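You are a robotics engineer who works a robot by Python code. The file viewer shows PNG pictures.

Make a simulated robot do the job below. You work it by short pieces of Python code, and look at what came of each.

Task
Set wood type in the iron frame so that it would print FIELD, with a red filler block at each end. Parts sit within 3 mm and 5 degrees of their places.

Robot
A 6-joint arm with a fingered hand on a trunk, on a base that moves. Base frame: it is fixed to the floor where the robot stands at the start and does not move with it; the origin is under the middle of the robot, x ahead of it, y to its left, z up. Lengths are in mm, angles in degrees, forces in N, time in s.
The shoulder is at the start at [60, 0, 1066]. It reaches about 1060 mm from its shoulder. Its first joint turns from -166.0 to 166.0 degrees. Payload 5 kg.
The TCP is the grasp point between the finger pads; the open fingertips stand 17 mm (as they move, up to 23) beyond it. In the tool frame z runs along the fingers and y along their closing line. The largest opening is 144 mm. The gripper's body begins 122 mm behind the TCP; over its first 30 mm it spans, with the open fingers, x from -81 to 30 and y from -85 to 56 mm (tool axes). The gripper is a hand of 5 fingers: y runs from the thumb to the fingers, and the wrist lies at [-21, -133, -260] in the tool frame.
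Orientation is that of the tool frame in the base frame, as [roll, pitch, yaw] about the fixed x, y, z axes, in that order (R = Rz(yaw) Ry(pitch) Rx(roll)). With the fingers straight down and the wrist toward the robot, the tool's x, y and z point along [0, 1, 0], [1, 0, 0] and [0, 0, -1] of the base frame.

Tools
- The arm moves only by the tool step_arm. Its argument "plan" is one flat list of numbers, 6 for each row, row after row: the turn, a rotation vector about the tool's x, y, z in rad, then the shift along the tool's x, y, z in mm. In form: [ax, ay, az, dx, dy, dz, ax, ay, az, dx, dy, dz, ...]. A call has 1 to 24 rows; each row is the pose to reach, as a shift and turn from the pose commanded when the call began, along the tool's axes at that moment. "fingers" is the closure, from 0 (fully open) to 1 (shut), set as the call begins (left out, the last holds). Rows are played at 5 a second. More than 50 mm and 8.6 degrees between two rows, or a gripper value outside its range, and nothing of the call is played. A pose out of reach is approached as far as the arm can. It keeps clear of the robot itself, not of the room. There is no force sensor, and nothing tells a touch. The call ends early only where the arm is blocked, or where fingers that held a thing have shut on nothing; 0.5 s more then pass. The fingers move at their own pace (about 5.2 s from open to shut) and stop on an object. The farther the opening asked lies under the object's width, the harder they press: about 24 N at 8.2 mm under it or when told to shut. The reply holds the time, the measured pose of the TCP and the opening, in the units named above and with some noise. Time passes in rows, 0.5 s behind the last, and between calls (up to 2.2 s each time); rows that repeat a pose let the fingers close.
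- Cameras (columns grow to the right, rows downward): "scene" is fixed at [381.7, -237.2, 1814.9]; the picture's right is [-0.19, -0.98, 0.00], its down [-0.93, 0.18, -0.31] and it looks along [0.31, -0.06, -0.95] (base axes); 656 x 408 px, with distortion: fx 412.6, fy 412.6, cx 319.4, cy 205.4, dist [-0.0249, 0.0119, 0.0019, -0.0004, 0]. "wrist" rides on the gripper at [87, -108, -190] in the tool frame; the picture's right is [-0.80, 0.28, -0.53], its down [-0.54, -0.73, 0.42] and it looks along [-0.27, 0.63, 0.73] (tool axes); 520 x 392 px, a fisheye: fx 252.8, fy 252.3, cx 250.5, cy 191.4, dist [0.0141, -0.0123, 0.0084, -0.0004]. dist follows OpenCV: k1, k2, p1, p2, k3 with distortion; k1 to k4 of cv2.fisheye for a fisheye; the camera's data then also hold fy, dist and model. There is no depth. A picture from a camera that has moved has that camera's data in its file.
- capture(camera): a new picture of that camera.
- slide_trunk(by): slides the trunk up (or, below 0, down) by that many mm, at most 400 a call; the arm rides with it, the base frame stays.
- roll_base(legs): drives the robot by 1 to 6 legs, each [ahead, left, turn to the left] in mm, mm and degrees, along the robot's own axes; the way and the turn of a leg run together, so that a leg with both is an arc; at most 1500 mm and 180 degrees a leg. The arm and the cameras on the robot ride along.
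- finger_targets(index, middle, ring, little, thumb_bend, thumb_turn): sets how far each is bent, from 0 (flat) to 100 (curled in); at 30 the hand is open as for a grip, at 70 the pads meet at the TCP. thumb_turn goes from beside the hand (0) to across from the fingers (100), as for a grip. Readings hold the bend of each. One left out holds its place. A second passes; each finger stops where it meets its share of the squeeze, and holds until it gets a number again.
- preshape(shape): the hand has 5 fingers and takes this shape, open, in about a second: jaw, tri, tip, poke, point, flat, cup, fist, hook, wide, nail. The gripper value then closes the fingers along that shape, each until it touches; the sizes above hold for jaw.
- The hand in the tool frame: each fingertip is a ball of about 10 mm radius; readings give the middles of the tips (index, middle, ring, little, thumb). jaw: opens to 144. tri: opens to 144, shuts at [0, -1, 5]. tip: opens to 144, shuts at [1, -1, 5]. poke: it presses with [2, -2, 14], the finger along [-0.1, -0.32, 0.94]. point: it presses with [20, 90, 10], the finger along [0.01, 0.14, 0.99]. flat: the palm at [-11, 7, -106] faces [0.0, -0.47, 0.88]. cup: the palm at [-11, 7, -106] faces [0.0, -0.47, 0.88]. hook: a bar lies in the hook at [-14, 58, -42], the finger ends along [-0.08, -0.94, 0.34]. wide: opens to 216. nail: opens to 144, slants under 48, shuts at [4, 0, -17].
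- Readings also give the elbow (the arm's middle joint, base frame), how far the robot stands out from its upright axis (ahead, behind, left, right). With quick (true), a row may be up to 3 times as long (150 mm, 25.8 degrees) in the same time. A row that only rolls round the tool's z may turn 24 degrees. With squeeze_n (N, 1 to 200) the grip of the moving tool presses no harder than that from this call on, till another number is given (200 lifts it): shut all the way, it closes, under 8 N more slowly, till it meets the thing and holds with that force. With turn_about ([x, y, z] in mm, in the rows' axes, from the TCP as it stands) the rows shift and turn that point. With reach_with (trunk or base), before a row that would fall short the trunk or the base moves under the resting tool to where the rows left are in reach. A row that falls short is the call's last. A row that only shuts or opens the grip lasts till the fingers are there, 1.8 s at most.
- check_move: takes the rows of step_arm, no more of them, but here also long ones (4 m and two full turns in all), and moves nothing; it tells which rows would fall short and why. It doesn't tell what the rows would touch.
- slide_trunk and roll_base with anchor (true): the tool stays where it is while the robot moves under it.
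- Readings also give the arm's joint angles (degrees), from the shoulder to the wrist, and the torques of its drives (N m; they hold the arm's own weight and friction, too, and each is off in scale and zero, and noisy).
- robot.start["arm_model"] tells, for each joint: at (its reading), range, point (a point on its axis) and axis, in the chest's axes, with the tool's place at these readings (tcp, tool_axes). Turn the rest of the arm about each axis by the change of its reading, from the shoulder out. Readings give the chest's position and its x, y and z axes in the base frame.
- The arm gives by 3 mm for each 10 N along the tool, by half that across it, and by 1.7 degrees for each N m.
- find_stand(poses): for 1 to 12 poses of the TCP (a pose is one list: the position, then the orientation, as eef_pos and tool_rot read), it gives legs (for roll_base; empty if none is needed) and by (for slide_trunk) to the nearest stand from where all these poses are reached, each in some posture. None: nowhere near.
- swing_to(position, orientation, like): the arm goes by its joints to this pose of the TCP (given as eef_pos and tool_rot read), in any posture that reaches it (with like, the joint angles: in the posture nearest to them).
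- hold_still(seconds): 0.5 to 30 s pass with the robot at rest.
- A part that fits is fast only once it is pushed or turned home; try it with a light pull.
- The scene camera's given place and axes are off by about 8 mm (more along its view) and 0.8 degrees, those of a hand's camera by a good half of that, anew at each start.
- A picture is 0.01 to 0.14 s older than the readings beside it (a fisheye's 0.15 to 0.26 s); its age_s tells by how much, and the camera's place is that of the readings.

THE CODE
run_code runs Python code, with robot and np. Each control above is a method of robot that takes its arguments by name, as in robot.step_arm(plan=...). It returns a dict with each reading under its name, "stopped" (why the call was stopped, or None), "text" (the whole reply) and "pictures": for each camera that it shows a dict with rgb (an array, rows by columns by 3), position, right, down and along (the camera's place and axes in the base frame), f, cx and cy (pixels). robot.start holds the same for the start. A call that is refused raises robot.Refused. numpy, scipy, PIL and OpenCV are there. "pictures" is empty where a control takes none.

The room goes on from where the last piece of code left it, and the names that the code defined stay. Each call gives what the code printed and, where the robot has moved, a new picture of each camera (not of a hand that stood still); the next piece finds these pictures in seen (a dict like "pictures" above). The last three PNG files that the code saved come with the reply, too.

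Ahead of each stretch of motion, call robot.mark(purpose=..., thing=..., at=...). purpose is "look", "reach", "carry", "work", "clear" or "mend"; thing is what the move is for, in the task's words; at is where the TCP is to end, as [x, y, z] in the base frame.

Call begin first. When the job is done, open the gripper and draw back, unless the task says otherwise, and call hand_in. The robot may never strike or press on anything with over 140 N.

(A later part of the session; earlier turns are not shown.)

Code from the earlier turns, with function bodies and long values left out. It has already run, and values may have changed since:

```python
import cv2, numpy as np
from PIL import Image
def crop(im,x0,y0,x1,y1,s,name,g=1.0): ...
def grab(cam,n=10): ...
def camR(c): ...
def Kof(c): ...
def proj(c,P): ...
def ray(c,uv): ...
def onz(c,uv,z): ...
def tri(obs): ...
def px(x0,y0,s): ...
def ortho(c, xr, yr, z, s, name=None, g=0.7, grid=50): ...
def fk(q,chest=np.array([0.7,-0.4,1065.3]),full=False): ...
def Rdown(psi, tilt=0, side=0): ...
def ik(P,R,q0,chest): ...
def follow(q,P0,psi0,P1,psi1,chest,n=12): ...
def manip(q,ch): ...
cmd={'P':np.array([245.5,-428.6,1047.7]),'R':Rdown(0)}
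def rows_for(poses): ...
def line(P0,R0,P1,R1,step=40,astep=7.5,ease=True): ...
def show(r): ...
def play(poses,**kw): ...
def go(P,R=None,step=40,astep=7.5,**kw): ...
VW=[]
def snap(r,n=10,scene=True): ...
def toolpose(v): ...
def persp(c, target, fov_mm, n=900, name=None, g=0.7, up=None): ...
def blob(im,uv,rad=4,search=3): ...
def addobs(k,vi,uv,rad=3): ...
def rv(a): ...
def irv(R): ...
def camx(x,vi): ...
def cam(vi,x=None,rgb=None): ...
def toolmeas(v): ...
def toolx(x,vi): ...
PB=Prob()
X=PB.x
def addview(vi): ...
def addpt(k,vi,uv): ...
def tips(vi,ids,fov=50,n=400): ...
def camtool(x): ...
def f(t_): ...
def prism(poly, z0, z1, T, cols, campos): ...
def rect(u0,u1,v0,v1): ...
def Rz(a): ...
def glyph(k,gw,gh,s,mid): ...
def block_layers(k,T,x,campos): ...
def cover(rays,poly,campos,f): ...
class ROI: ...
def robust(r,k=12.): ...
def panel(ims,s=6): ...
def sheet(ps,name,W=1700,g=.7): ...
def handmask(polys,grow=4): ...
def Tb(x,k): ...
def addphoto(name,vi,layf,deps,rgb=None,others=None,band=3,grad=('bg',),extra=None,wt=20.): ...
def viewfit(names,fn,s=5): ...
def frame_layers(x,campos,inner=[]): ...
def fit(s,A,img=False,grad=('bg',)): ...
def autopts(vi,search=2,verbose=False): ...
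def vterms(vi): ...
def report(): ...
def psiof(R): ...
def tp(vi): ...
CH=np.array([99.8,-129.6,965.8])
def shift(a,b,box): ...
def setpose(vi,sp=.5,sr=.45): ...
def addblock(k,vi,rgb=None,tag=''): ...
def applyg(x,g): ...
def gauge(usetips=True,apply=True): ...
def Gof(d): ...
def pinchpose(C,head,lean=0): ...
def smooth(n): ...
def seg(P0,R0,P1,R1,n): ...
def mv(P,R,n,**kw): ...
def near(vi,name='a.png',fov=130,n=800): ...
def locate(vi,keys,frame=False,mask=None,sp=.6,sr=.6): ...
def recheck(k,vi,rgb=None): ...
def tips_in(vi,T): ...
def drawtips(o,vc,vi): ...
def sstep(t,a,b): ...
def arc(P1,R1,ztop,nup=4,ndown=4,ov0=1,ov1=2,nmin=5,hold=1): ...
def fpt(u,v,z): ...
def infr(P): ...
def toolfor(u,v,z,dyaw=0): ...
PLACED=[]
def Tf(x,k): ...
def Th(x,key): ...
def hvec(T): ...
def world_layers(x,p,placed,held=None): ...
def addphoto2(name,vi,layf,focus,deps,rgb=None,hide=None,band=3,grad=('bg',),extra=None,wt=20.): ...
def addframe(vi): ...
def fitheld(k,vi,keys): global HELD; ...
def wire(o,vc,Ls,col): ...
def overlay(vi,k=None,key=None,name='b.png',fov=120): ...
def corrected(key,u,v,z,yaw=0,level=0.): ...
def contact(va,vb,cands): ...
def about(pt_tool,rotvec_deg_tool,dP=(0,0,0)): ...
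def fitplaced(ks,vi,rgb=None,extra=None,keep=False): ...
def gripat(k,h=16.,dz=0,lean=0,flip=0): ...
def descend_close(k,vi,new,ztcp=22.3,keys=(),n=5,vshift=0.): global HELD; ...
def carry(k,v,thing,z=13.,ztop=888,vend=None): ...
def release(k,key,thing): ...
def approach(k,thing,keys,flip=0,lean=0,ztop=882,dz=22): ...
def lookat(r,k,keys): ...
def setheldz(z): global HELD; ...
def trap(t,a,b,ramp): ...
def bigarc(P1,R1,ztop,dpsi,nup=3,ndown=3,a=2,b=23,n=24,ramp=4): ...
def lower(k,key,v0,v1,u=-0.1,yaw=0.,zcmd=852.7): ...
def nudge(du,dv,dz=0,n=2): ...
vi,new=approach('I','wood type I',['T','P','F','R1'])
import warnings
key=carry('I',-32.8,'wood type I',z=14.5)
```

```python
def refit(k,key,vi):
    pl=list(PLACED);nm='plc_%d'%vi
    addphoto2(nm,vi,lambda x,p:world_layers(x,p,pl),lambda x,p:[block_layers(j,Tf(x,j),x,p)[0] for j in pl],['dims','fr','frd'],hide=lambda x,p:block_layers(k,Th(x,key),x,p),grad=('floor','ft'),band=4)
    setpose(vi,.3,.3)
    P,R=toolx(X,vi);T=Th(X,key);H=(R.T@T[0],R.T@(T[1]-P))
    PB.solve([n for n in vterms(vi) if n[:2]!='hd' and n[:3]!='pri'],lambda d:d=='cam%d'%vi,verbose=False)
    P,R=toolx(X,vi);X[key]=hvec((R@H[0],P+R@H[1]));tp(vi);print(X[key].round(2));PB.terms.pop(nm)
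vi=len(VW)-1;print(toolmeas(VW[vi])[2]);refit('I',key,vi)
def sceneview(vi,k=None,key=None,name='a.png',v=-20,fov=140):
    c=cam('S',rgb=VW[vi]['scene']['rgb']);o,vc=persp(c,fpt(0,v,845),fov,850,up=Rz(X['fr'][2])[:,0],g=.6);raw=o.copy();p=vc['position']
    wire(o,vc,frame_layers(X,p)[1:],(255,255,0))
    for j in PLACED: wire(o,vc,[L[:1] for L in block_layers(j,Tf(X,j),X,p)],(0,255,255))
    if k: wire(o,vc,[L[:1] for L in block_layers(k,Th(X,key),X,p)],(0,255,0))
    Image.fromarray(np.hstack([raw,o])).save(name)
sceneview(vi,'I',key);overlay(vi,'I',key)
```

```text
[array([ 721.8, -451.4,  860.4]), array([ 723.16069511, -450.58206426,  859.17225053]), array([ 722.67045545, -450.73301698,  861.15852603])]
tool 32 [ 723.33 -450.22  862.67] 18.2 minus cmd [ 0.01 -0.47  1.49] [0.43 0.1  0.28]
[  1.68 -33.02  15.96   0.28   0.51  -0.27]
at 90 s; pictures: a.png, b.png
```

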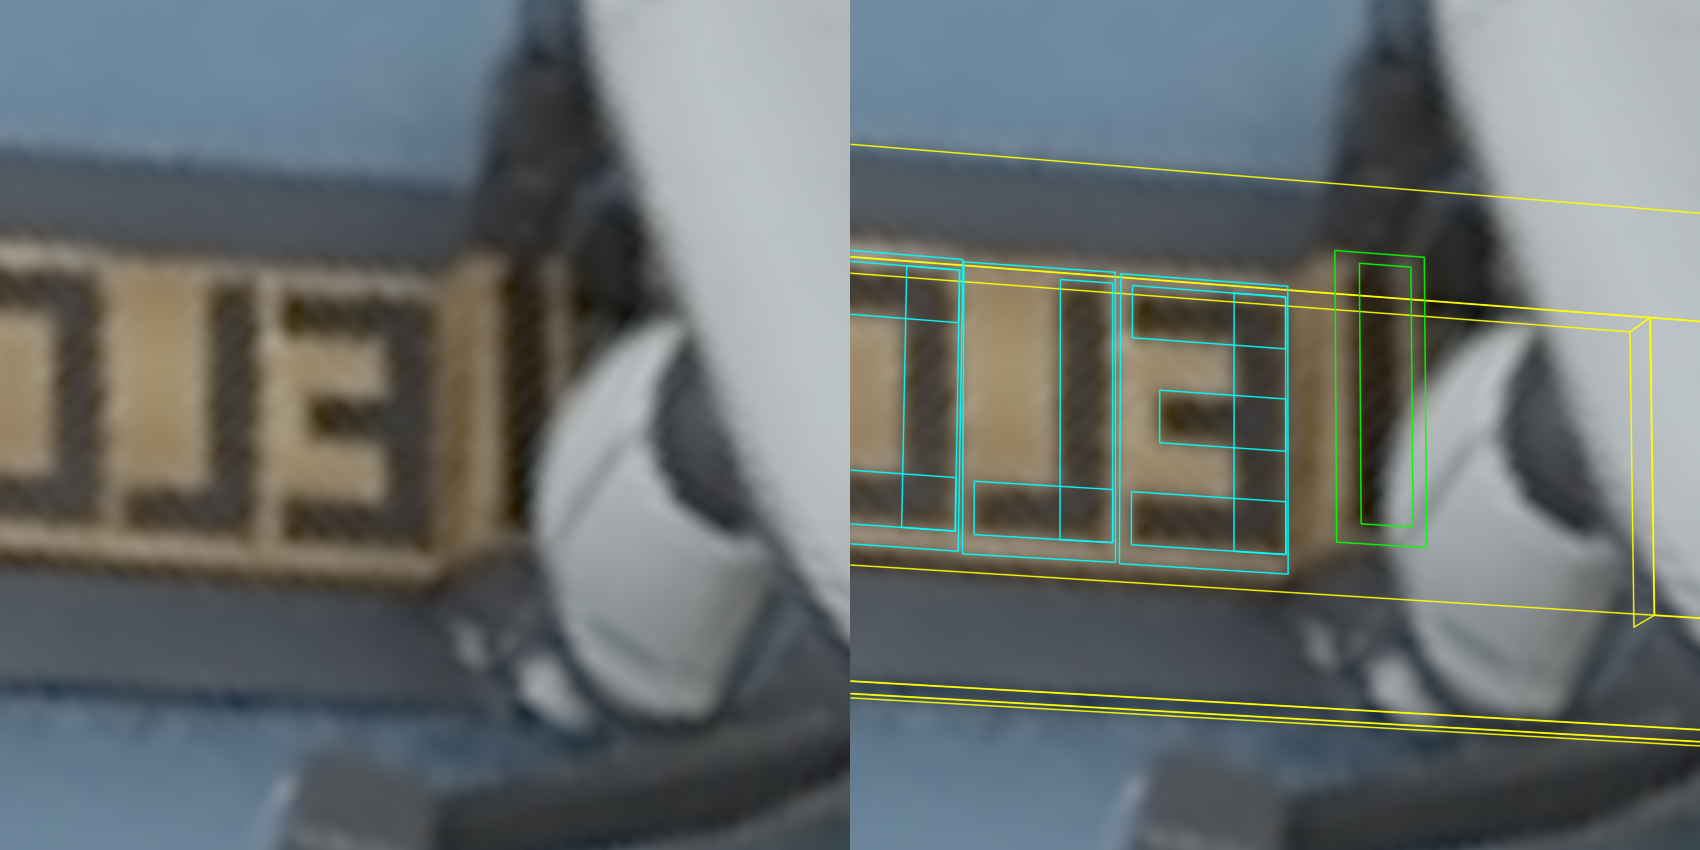

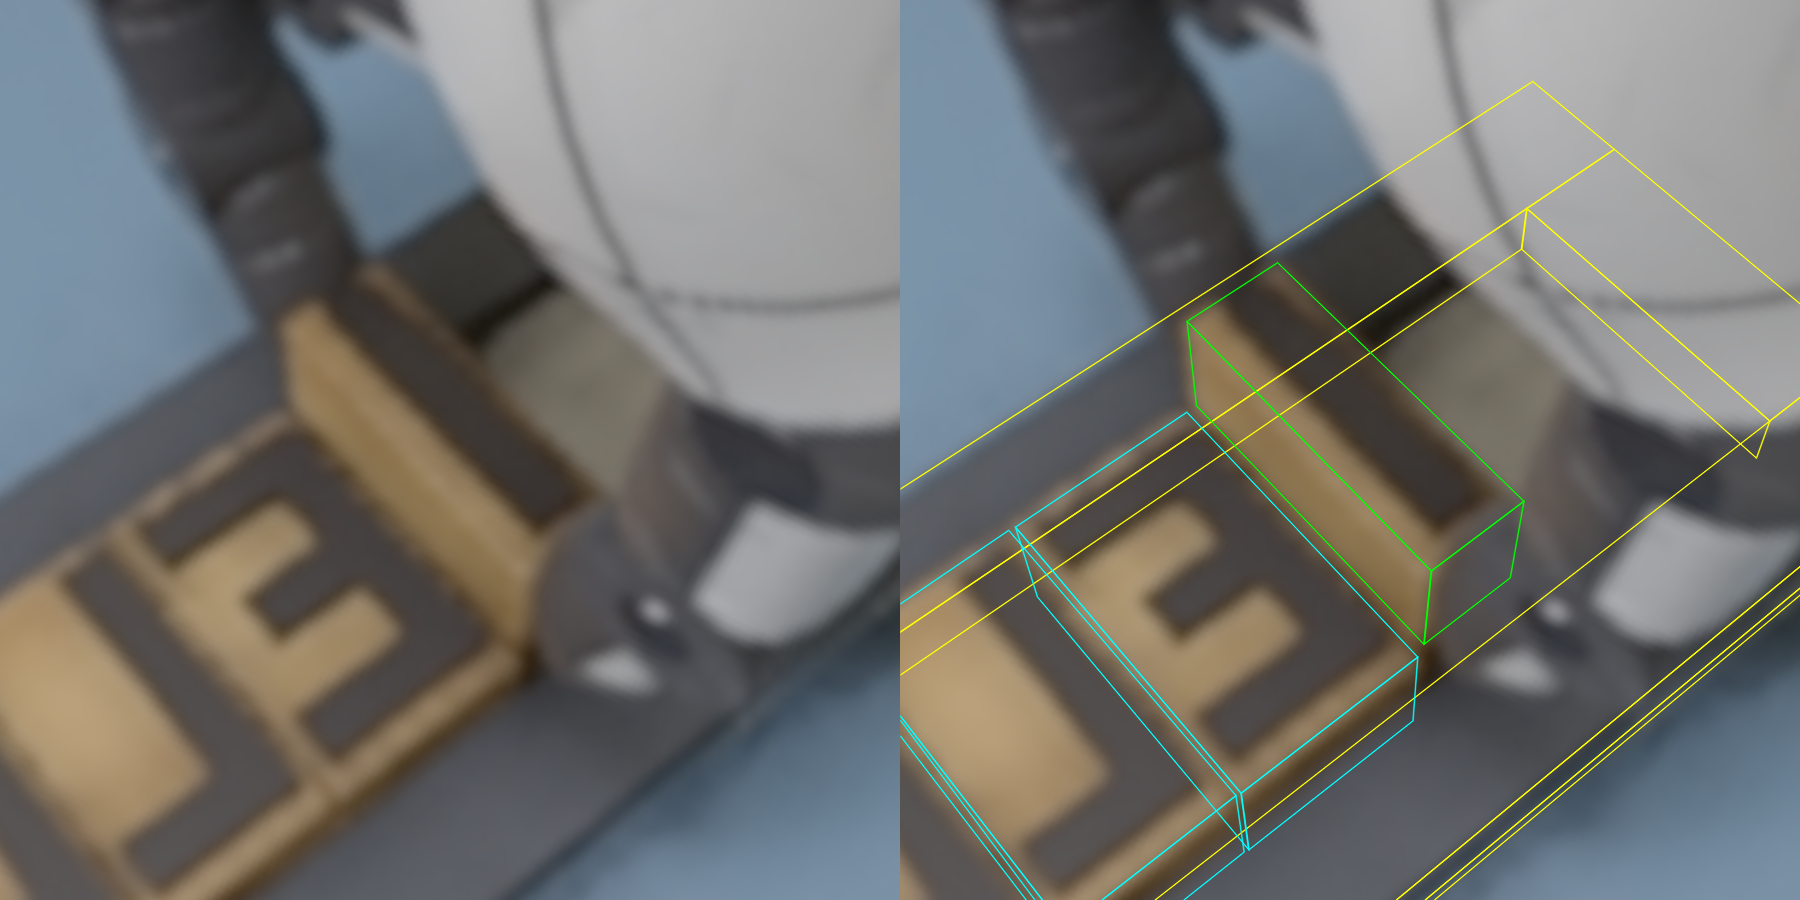

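```python
key=lower('I',key,-32,-29.8,u=0.1,zcmd=852.6)
```

```text
{'stopped': None, 'time': 91.1, 'eef_pos': [720.3, -449.4, 853.1], 'tool_rot': [-179.4, 0.1, 107.6], 'opening': 46.7, 'fingertips': [[0.3, 32.9, 6.6], [-11.9, -2.9, -83.2], [-35.5, -6.2, -92.3], [-52.4, -8.0, -100.9], [0.1, -33.7, 3.6]], 'bend': [57.0, 100.0, 100.0, 100.0, 56.0, 100.0], 'joint angles': [40.4, 27.1, 0.0, 89.2, 25.2, 58.6, -97.0], 'joint torques': [-0.38, -30.02, -0.21, -15.15, 1.74, 0.68, 0.31], 'chest position': [100.2, -130.4, 964.1]}
cmd [ 720.8 -447.2  852.6] [-1.793e+02  1.000e-01  1.076e+02]
view 33
tool 33 [ 720.89 -448.45  851.34] 17.67 minus cmd [ 0.12 -1.21 -1.26] [ 0.12 -0.11  0.05]
held u,v,z,yaw,roll,pitch: before [-1.000e-02 -3.067e+01  4.620e+00 -2.300e-01  1.500e-01 -3.600e-01] fit [ 1.300e-01 -3.119e+01  4.650e+00  6.400e-01 -1.000e-02 -5.000e-02] in tool [-0.24  0.11 21.61]
[  0 -32  16] [ 2.6 -1.4  1.3] [ 1.2 -0.3  1.   0.9 -0.7  0.8] 4.6
[ 0 25 20] [ 2.5 -1.7  1. ] [ 0.2 -0.6  0.8  0.6  0.4 -1.8] 4.9
at 91 s; pictures: scene, wrist, b.png
```

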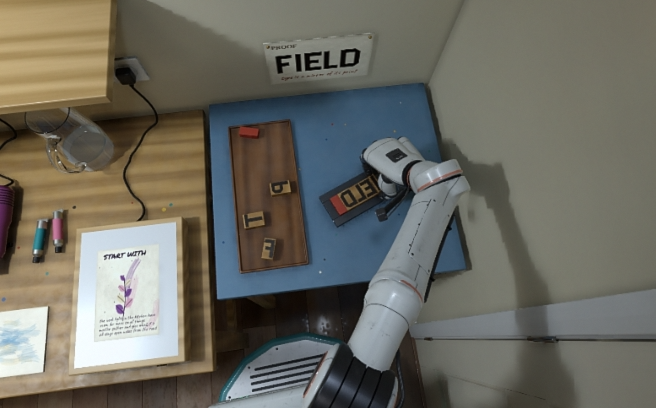

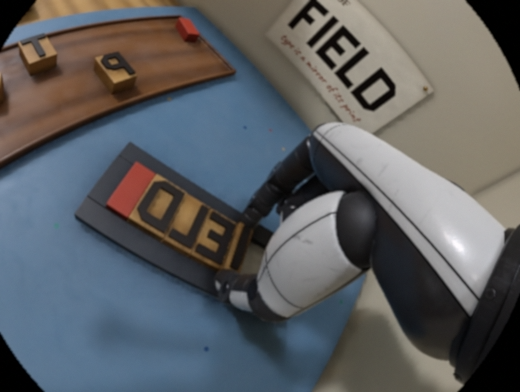

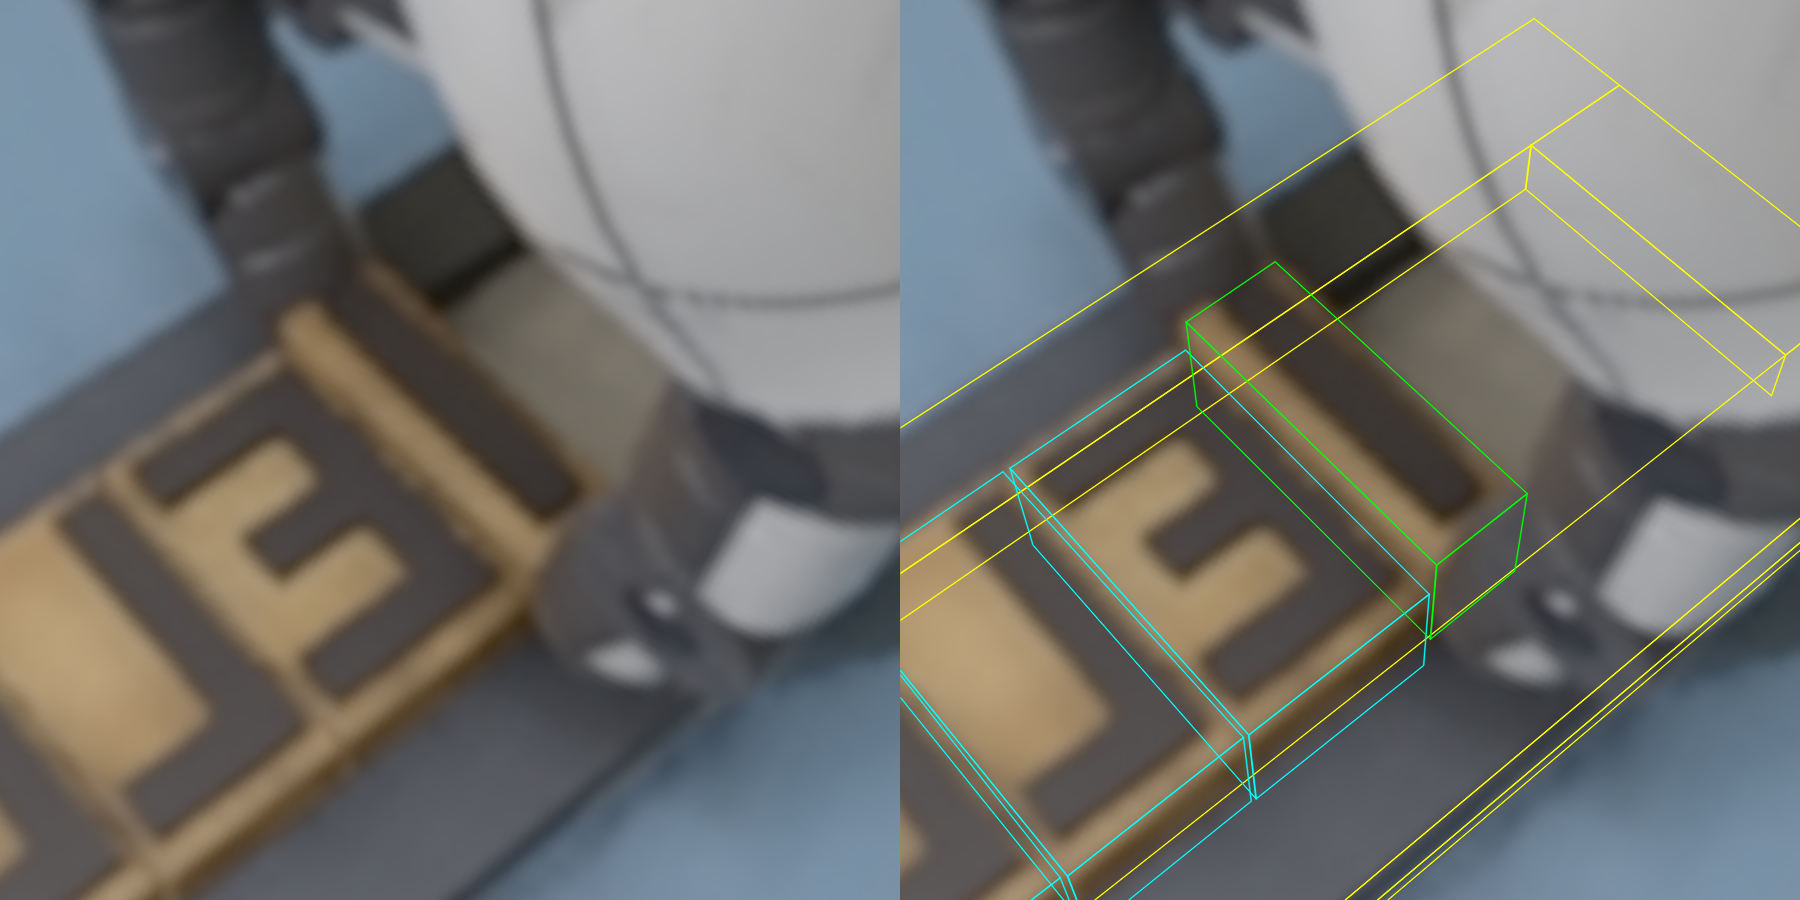

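```python
release('I',key,'wood type I')
vi,new=approach('F','wood type F',['T','P','R1'])
```

```text
{'stopped': None, 'time': 92.8, 'eef_pos': [719.3, -448.3, 853.3], 'tool_rot': [-179.3, 0.1, 107.6], 'opening': 58.2, 'fingertips': [[0.6, 38.9, 6.4], [-12.2, -3.0, -81.5], [-34.6, -7.2, -91.9], [-52.2, -7.3, -98.5], [0.4, -39.1, 4.2]], 'bend': [53.0, 100.0, 100.0, 100.0, 53.0, 100.0], 'joint angles': [40.3, 27.1, 0.0, 89.2, 25.1, 58.7, -96.8], 'joint torques': [-0.08, -30.55, -0.25, -16.95, 2.03, 0.27, 0.28], 'chest position': [100.0, -130.3, 964.1]}
cmd [ 720.8 -447.2  853.6] [-1.793e+02  1.000e-01  1.076e+02]
view 34
tool 34 [ 720.29 -447.26  851.29] 17.66 minus cmd [-0.48 -0.03 -2.31] [ 0.16 -0.12  0.03]
{'R3': [-0.34, 78.19, 0.02], 'D': [-0.31, 49.93, 0.04], 'L': [-0.68, 20.22, 0.11], 'E': [-0.62, -7.45, 0.0], 'I': [-0.54, -31.17, -0.07]}
R1 moved [ 0.56  0.29 -0.18]
P moved [ 0.08 -0.06 -0.53]
T moved [ 0.01  0.09 -0.42]
F moved [-0.39  0.64 -0.27]
{'stopped': None, 'time': 96.2, 'eef_pos': [607.3, -155.9, 870.6], 'tool_rot': [179.9, -0.3, 71.4], 'opening': 56.3, 'fingertips': [[0.1, 38.8, 6.2], [-13.2, -4.6, -66.1], [-34.3, -10.4, -78.9], [-50.8, -10.7, -87.9], [-1.1, -39.8, 5.2]], 'bend': [53.0, 93.0, 95.0, 96.0, 55.0, 100.0], 'joint angles': [0.8, -14.8, 0.0, 137.3, -33.6, 27.8, 31.8], 'joint torques': [-0.5, -13.57, -0.11, -17.86, -0.27, -1.86, 0.21], 'chest position': [100.3, -129.4, 964.4]}
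cmd [ 609.6 -156.3  870.1] [180.    0.   71.5]
view 35
tool 35 [ 608.39 -156.66  870.51] -18.61 minus cmd [-1.21 -0.38  0.41] [ 0.02 -0.11 -0.07]
F moved [-0.1  -0.54 -0.27]
[[38.2, -0.1, 38.6], [-40.4, -0.9, 39.4]]
at 96 s; pictures: scene, wrist, b.png, a.png
```

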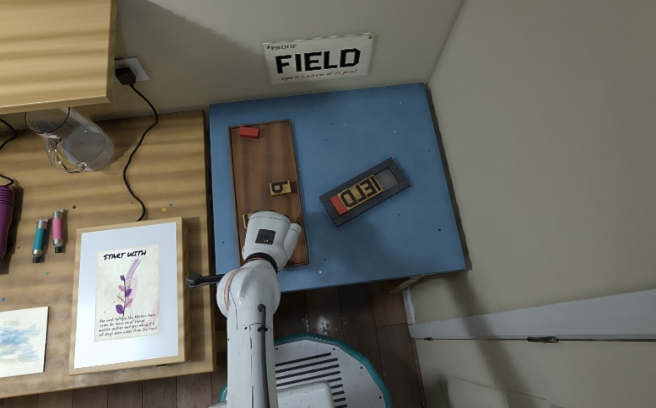

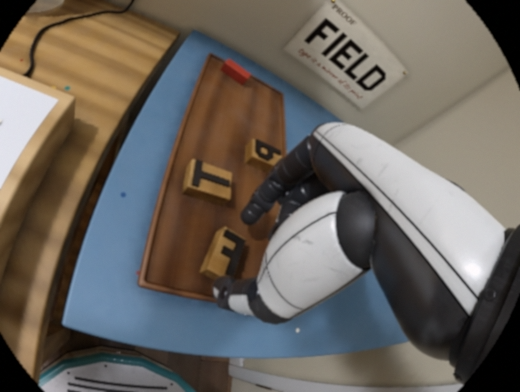

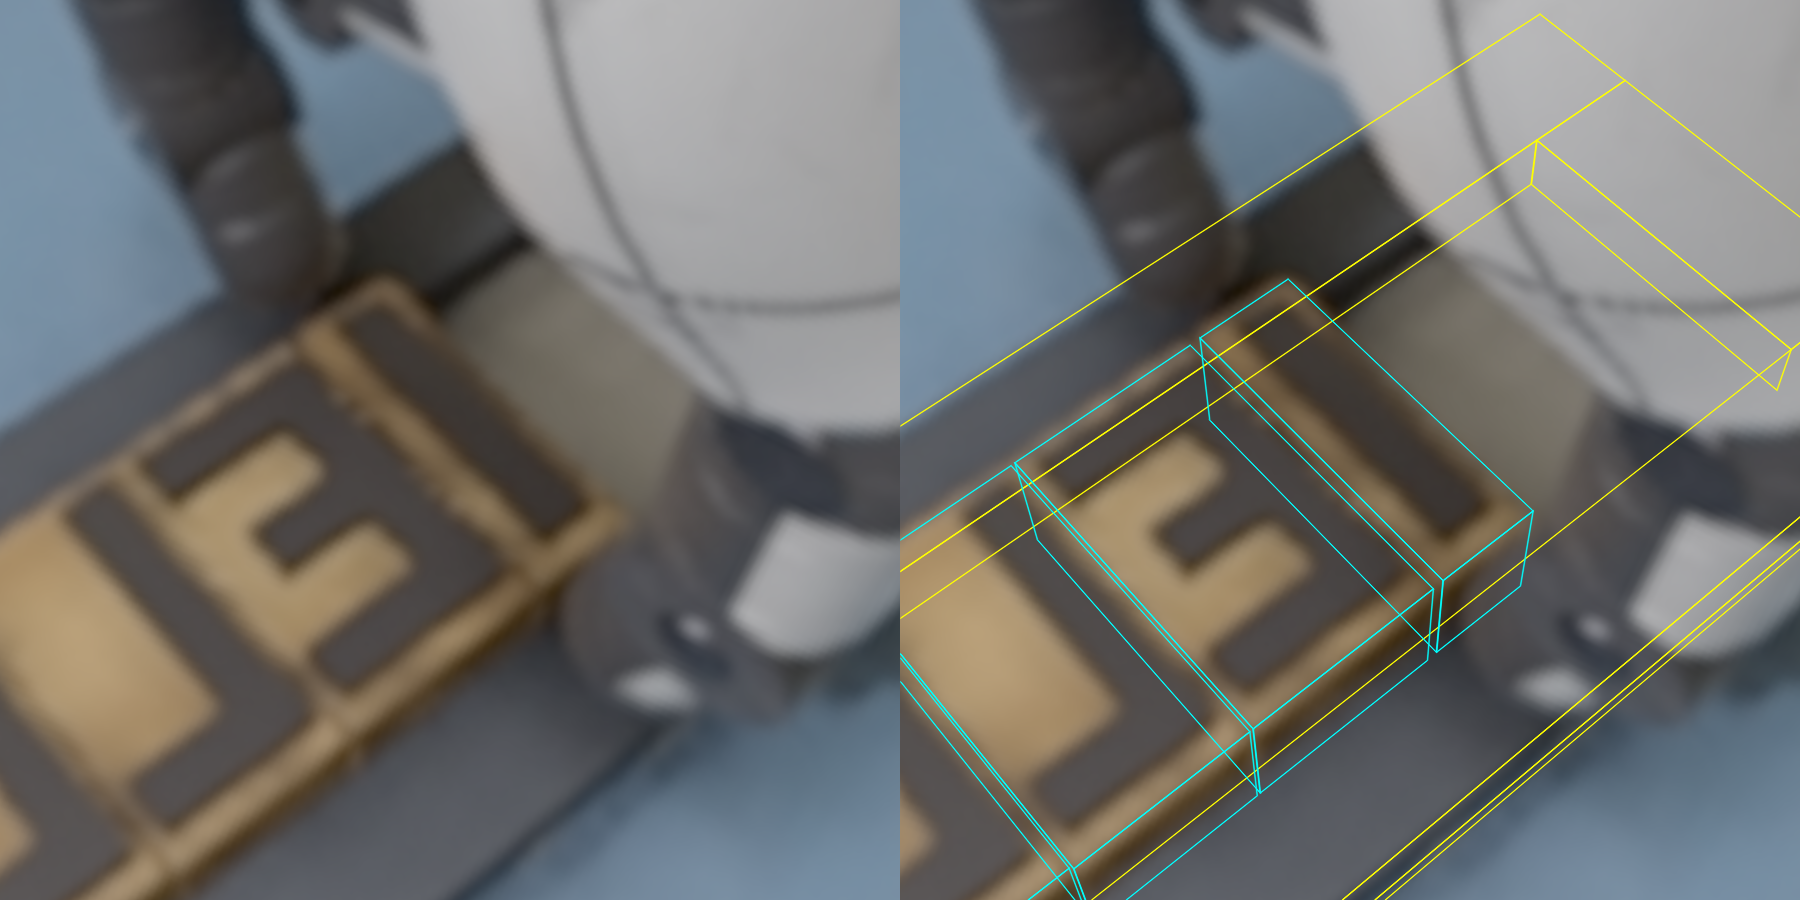

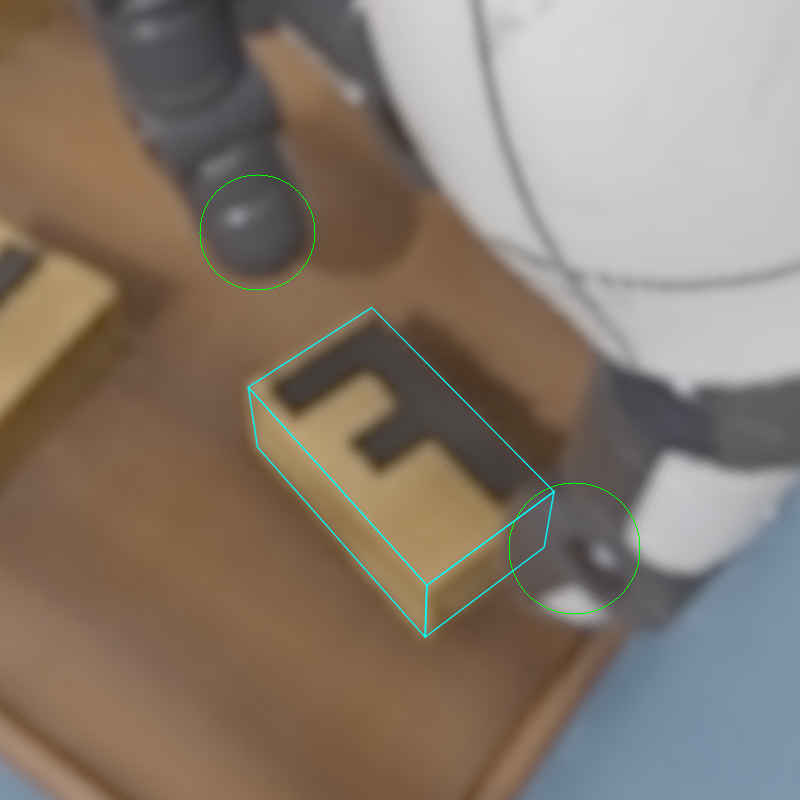

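```python
fitplaced(PLACED,'S',rgb=VW[35]['scene']['rgb'])
descend_close('F',vi,new,ztcp=22.6,keys=['T','P','R1'])
```

```text
{'R3': [0.16, 78.48, 2.1], 'D': [-0.03, 50.27, -0.11], 'L': [-0.55, 20.29, 0.81], 'E': [-0.4, -7.64, -0.02], 'I': [-0.43, -30.67, -0.99]}
{'stopped': None, 'time': 97.5, 'eef_pos': [609.0, -156.9, 848.0], 'tool_rot': [179.9, -0.1, 71.6], 'opening': 56.4, 'fingertips': [[0.1, 38.8, 6.2], [-13.2, -4.6, -66.1], [-34.3, -10.4, -78.9], [-50.8, -10.7, -87.9], [0.3, -39.9, 4.6]], 'bend': [53.0, 93.0, 95.0, 96.0, 55.0, 100.0], 'joint angles': [0.7, -12.4, 0.0, 138.6, -36.7, 24.0, 37.4], 'joint torques': [-0.07, -13.08, -0.14, -15.75, -0.36, -1.54, 0.19], 'chest position': [100.3, -129.4, 964.5]}
cmd [ 610.4 -156.   848. ] [180.    0.   71.5]
{'stopped': None, 'time': 98.8, 'eef_pos': [608.8, -157.2, 847.5], 'tool_rot': [179.9, -0.2, 71.4], 'opening': 45.6, 'fingertips': [[0.0, 34.0, 6.6], [-11.6, -4.3, -75.2], [-35.1, -9.9, -85.9], [-50.6, -9.7, -94.7], [0.5, -32.8, 4.2]], 'bend': [56.0, 97.0, 98.0, 100.0, 58.0, 100.0], 'joint angles': [0.8, -12.4, 0.0, 138.7, -37.0, 23.9, 37.7], 'joint torques': [-0.23, -14.08, -0.16, -17.04, -0.34, -1.82, 0.26], 'chest position': [100.3, -129.4, 964.4]}
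cmd [ 610.4 -156.   848. ] [180.    0.   71.5]
view 36
tool 36 [ 609.57 -156.36  847.46] -18.59 minus cmd [-0.85 -0.34 -0.53] [ 0.09 -0.12 -0.05]
F moved [ 1.64 -1.23 -0.21]
[[32.5, 0.5, 15.1], [-34.3, 1.4, 17.4]]
[-0.76  1.45 21.66]
at 99 s; pictures: scene, wrist, a.png
```

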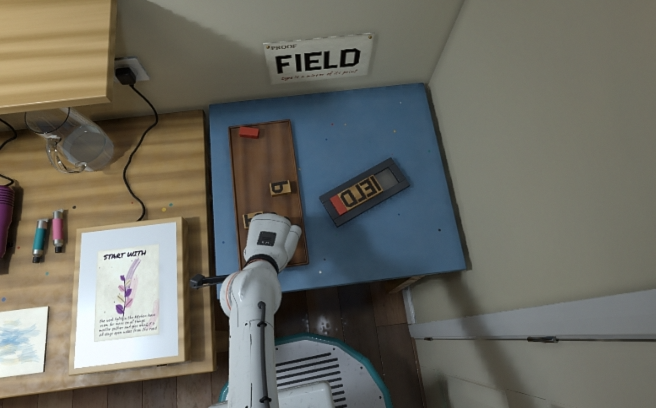

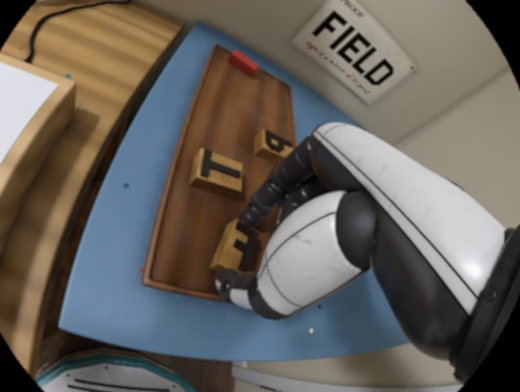

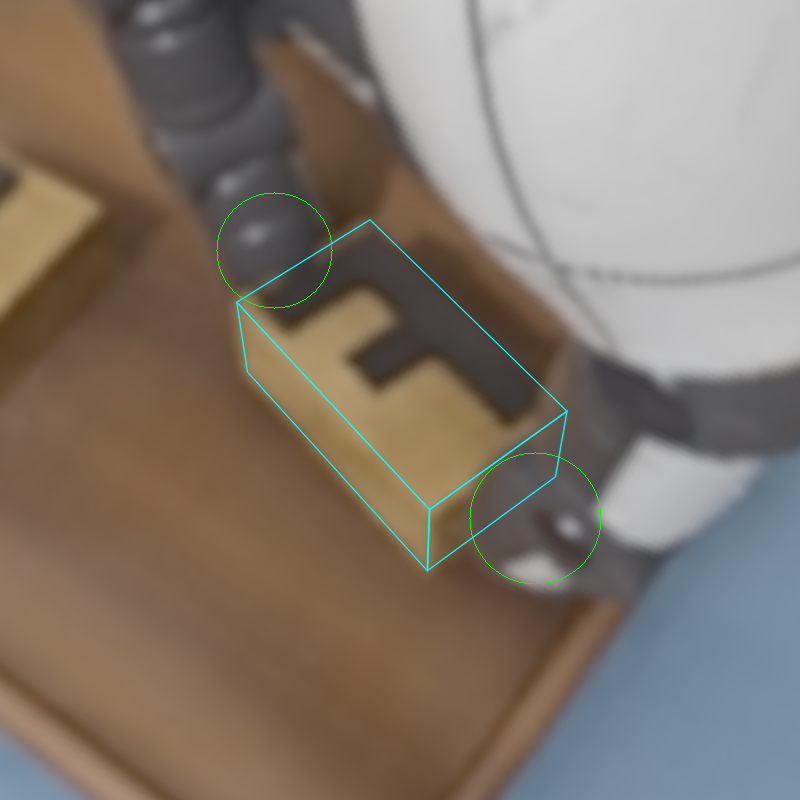

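```python
arc.__defaults__=(4,5,1,2,5,1)
key=carry('F',-55.5,'wood type F',z=14.5,vend=-52)
sceneview(len(VW)-1,'F',key)
```

```text
19
{'stopped': None, 'time': 102.9, 'eef_pos': [726.9, -469.6, 860.5], 'tool_rot': [180.0, -0.4, 108.6], 'opening': 46.0, 'fingertips': [[-0.3, 33.0, 5.6], [-12.3, -3.5, -83.2], [-34.8, -6.2, -92.3], [-52.0, -8.6, -100.1], [0.5, -32.8, 4.2]], 'bend': [57.0, 100.0, 100.0, 100.0, 58.0, 100.0], 'joint angles': [42.0, 30.3, 0.0, 83.5, 23.8, 63.1, -99.0], 'joint torques': [-0.26, -32.39, -0.12, -16.87, 2.29, 0.23, 0.23], 'chest position': [100.1, -130.6, 965.6]}
cmd [ 727.8 -471.3  861.2] [ 1.799e+02 -1.000e-01  1.087e+02]
view 37
tool 37 [ 727.3  -470.75  859.06] 18.7 minus cmd [-0.49  0.53 -2.18] [ 0.35 -0.    0.03]
held u,v,z,yaw,roll,pitch: before [ 5.600e-01 -5.472e+01  1.232e+01  2.000e-02  3.300e-01 -1.100e-01] fit [  0.86 -55.1   12.49   0.22  -0.98  -1.85] in tool [-1.14  1.75 21.49]
at 103 s; pictures: scene, wrist, b.png, a.png
```

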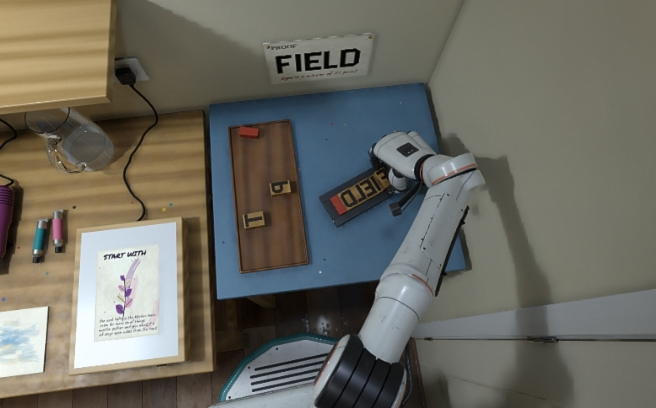

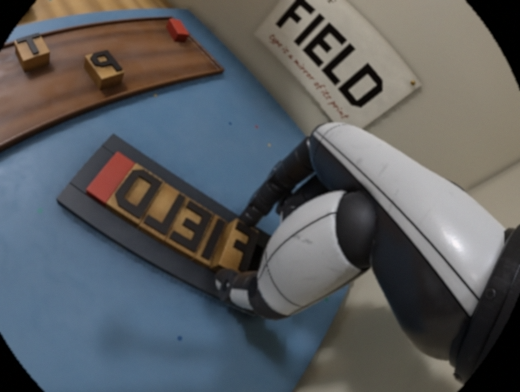

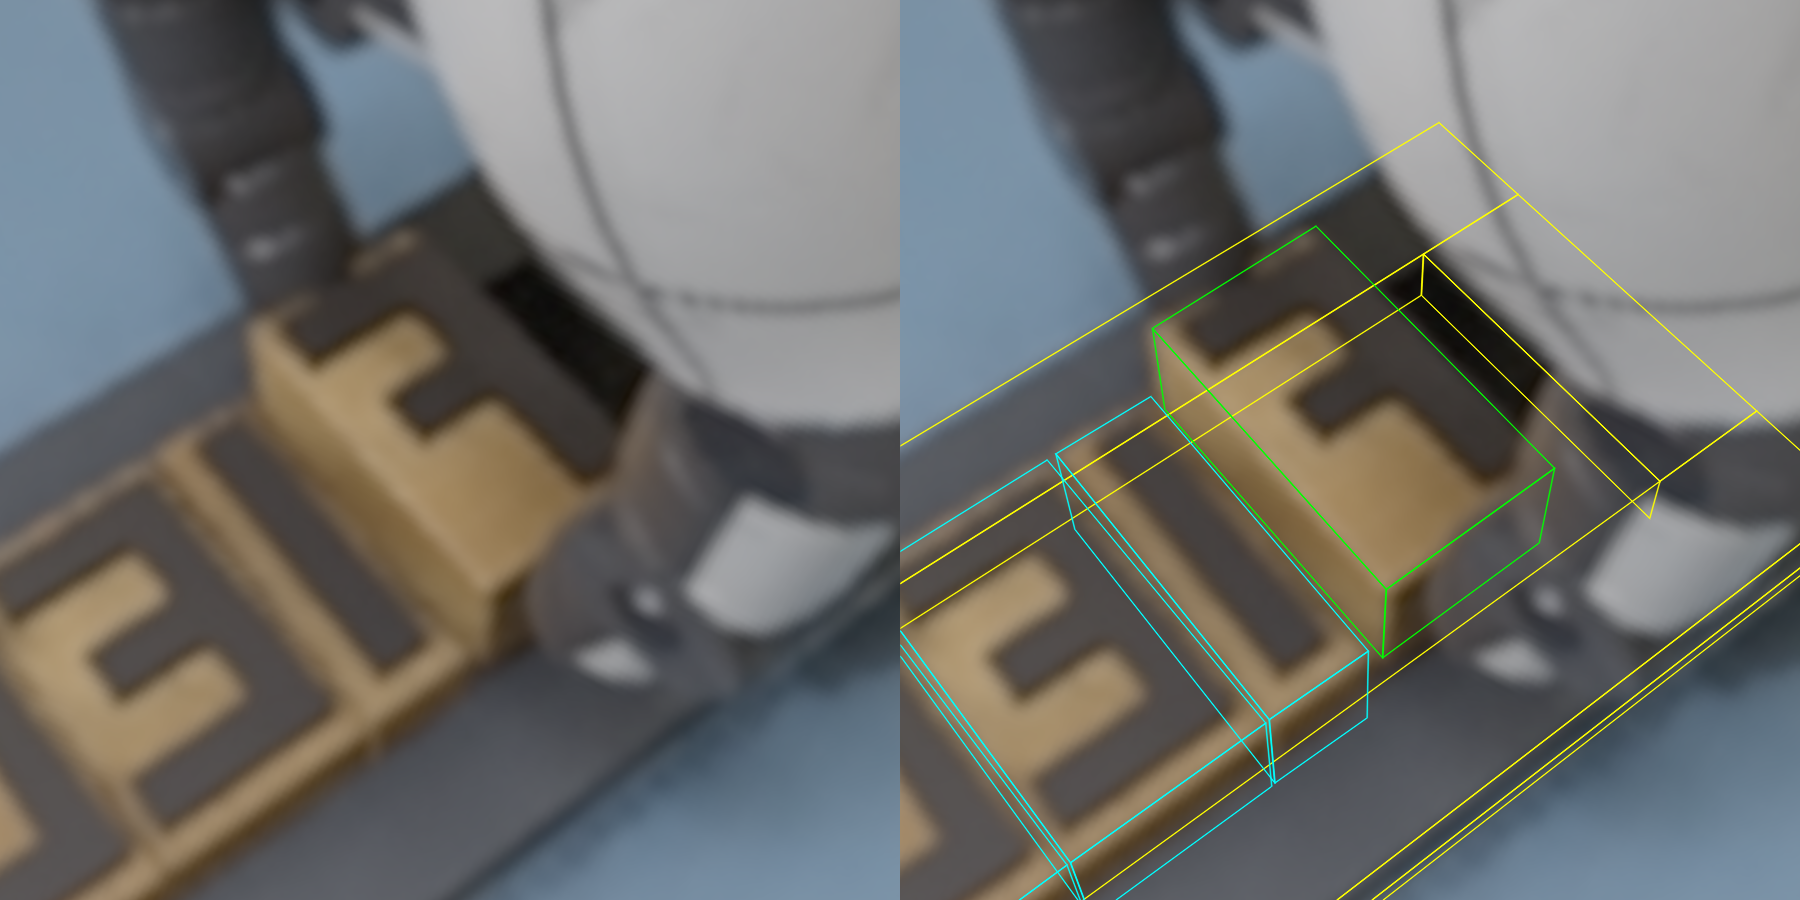

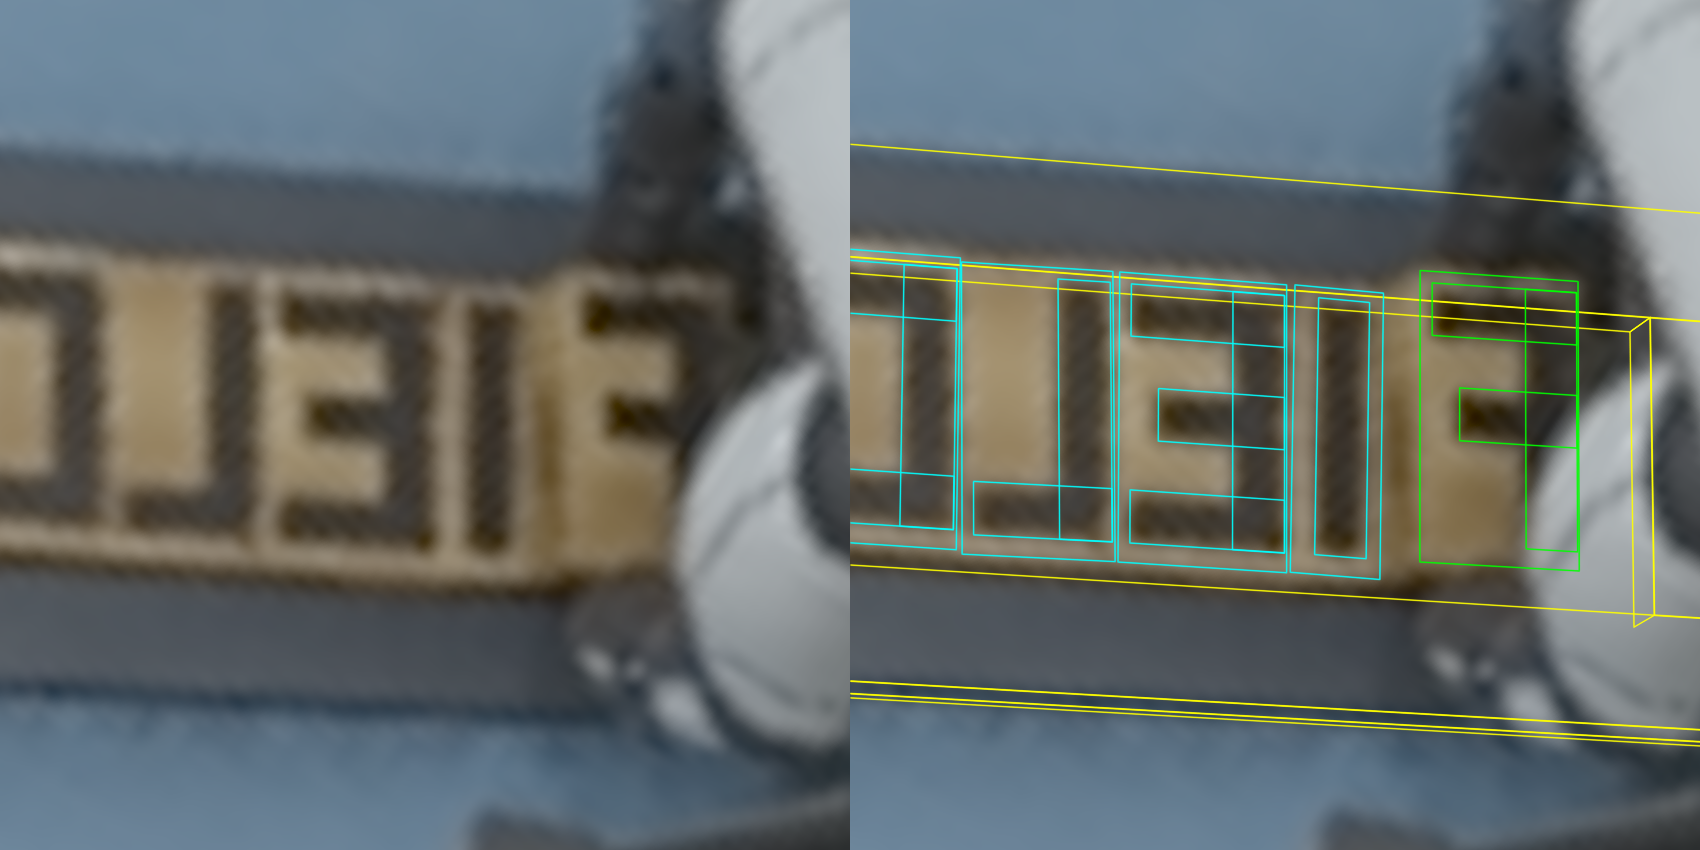

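```python
key=lower('F',key,-54.3,-50.9,u=0.4,zcmd=853.8)
```

```text
{'stopped': None, 'time': 104.4, 'eef_pos': [725.6, -469.3, 853.5], 'tool_rot': [179.9, -0.3, 108.6], 'opening': 46.0, 'fingertips': [[0.3, 33.7, 4.5], [-12.3, -3.5, -83.2], [-34.8, -6.2, -92.3], [-52.0, -8.6, -100.1], [-0.8, -33.4, 3.5]], 'bend': [56.0, 100.0, 100.0, 100.0, 58.0, 100.0], 'joint angles': [42.0, 30.1, 0.0, 84.9, 24.8, 61.9, -99.6], 'joint torques': [-0.13, -32.06, -0.06, -15.6, 1.93, 0.75, 0.28], 'chest position': [100.3, -130.7, 965.6]}
cmd [ 726.  -467.4  853.8] [ 1.799e+02 -1.000e-01  1.085e+02]
view 38
tool 38 [ 726.24 -468.57  852.07] 18.7 minus cmd [ 0.26 -1.13 -1.73] [ 0.28 -0.06  0.24]
held u,v,z,yaw,roll,pitch: before [  0.58 -52.73   5.5    0.22  -1.06  -1.88] fit [  0.71 -52.5    5.64   0.78   0.08  -2.07] in tool [-0.91  1.89 21.35]
[  0 -32  16] [ 2.4 -1.   0.4] [ 0.6  0.5 -0.2  0.1 -1.4  2. ] 6.7
[ 0 25 20] [ 2.6 -1.3  0.1] [-0.1  0.2 -0.2 -0.1  0.   0. ] 0.1
at 104 s; pictures: scene, wrist, b.png
```

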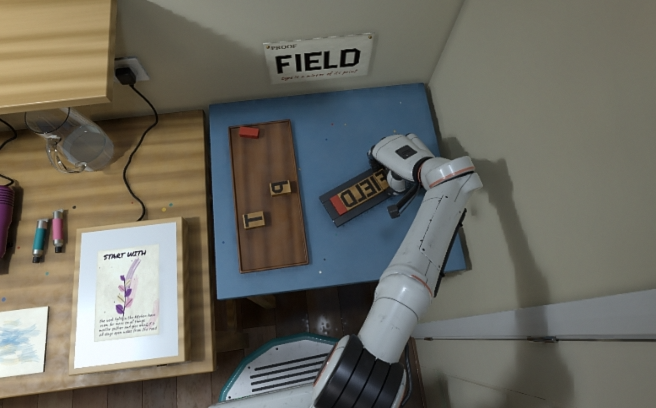

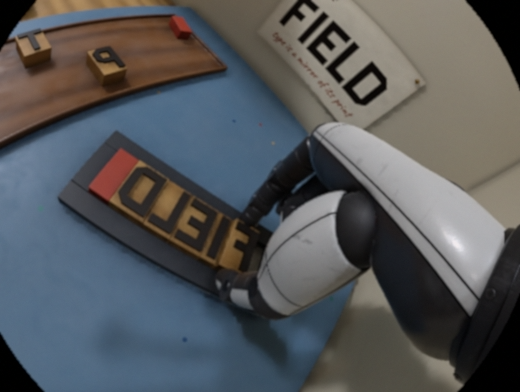

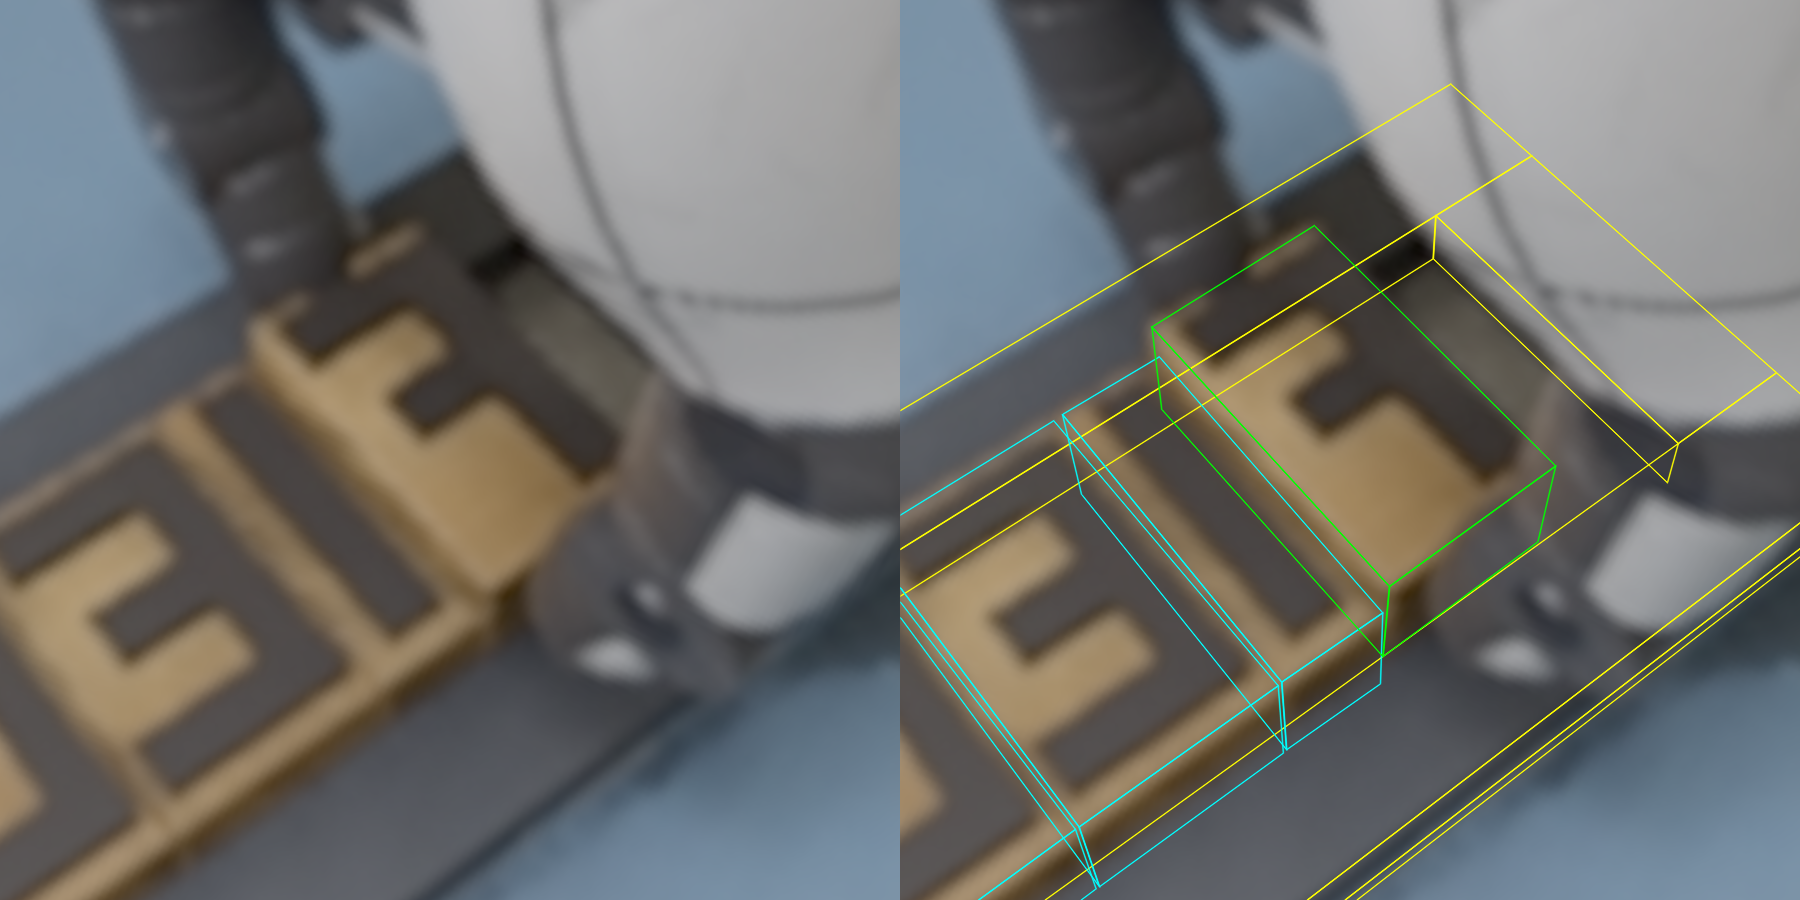

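```python
r=nudge(0,1.2,-0.5);X[key][1]+=1.0
release('F',key,'wood type F')
q=np.array(VW[-1]['read']['joint angles'])
for lean in(-20,-14,-8,0,8,14,20):
    P,R=gripat('R1',lean=lean);qq=q.copy()
    for P_,R_ in seg(cmd['P'],cmd['R'],P,R,8): qq,e=ik(P_,R_,qq,CH)
    P2,R2=pinchpose(fpt(0,-78,846),19,lean);q2,e2=ik(P2,R2,q,CH)
    print(lean,R[:,2].round(2),qq.round(0),round(e,1),round(manip(qq,CH),2),'|',q2.round(0),round(e2,1),round(manip(q2,CH),2))
```

```text
{'stopped': None, 'time': 105.1, 'eef_pos': [725.4, -468.8, 853.2], 'tool_rot': [179.8, -0.1, 108.4], 'opening': 45.9, 'fingertips': [[0.3, 33.7, 4.5], [-12.3, -3.5, -83.2], [-34.8, -6.2, -92.3], [-52.0, -8.6, -100.1], [-0.8, -33.4, 3.5]], 'bend': [56.0, 100.0, 100.0, 100.0, 58.0, 100.0], 'joint angles': [41.9, 29.9, 0.0, 85.1, 25.0, 61.6, -99.5], 'joint torques': [-1.43, -31.28, 0.06, -14.59, 1.99, 1.3, 0.38], 'chest position': [100.2, -130.8, 965.7]}
cmd [ 725.6 -466.3  853.3] [ 1.799e+02 -1.000e-01  1.085e+02]
{'stopped': None, 'time': 106.9, 'eef_pos': [724.3, -466.4, 853.7], 'tool_rot': [179.8, -0.4, 108.7], 'opening': 56.4, 'fingertips': [[0.0, 38.1, 6.3], [-11.7, -6.4, -67.2], [-35.1, -10.0, -78.2], [-50.6, -12.4, -89.7], [0.1, -40.5, 4.1]], 'bend': [54.0, 93.0, 95.0, 97.0, 54.0, 100.0], 'joint angles': [41.8, 29.9, 0.0, 85.2, 24.8, 61.9, -99.4], 'joint torques': [-0.42, -31.86, -0.26, -16.53, 2.21, 0.24, 0.3], 'chest position': [100.1, -130.5, 965.6]}
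cmd [ 725.6 -466.3  854.3] [ 1.799e+02 -1.000e-01  1.085e+02]
view 39
tool 39 [ 724.94 -466.32  852.8 ] 18.69 minus cmd [-0.64 -0.01 -1.5 ] [ 0.26 -0.06  0.23]
{'R3': [-0.28, 78.15, 0.62], 'D': [-0.27, 49.92, -0.75], 'L': [-0.66, 20.22, 0.37], 'E': [-0.6, -7.64, 0.1], 'I': [-0.72, -30.49, -0.37], 'F': [-0.68, -53.02, -0.38]}
R1 moved [ 0.53  0.04 -0.27]
P moved [ 0.1   0.02 -0.39]
T moved [-0.06  0.02  0.21]
-20 [ 0.33 -0.11 -0.94] [  11.   44.    0.   65.   26.   65. -128.] 0.0 1.4 | [  39.   23.    0.   98.   36.   36. -106.] 0.0 1.19
-14 [ 0.23 -0.07 -0.97] [  11.   49.    0.   55.   19.   75. -123.] 0.0 1.21 | [  40.   26.    0.   93.   31.   44. -103.] 0.0 1.45
-8 [ 0.13 -0.04 -0.99] [  12.   57.    0.   41.   12.   87. -120.] 0.0 0.89 | [  41.   29.    0.   87.   27.   53. -101.] 0.0 1.62
0 [ 0.  0. -1.] [  12.   73.    0.   12.    2.  108. -117.] 7.9 0.0 | [ 43.  34.   0.  79.  23.  64. -99.] 0.0 1.65
8 [-0.13  0.04 -0.99] [  12.   74.    0.   12.    1.  112. -115.] 33.5 0.0 | [ 45.  40.   0.  70.  19.  76. -98.] 0.0 1.54
14 [-0.23  0.07 -0.97] [  13.   74.    0.   12.    1.  115. -114.] 52.4 0.0 | [ 46.  45.   0.  62.  17.  85. -97.] 0.0 1.41
20 [-0.33  0.11 -0.94] [  13.   75.    0.   12.    0.  118. -112.] 70.8 0.0 | [ 46.  51.   0.  54.  14.  94. -97.] 0.0 1.24
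at 107 s; pictures: scene, wrist, b.png
```

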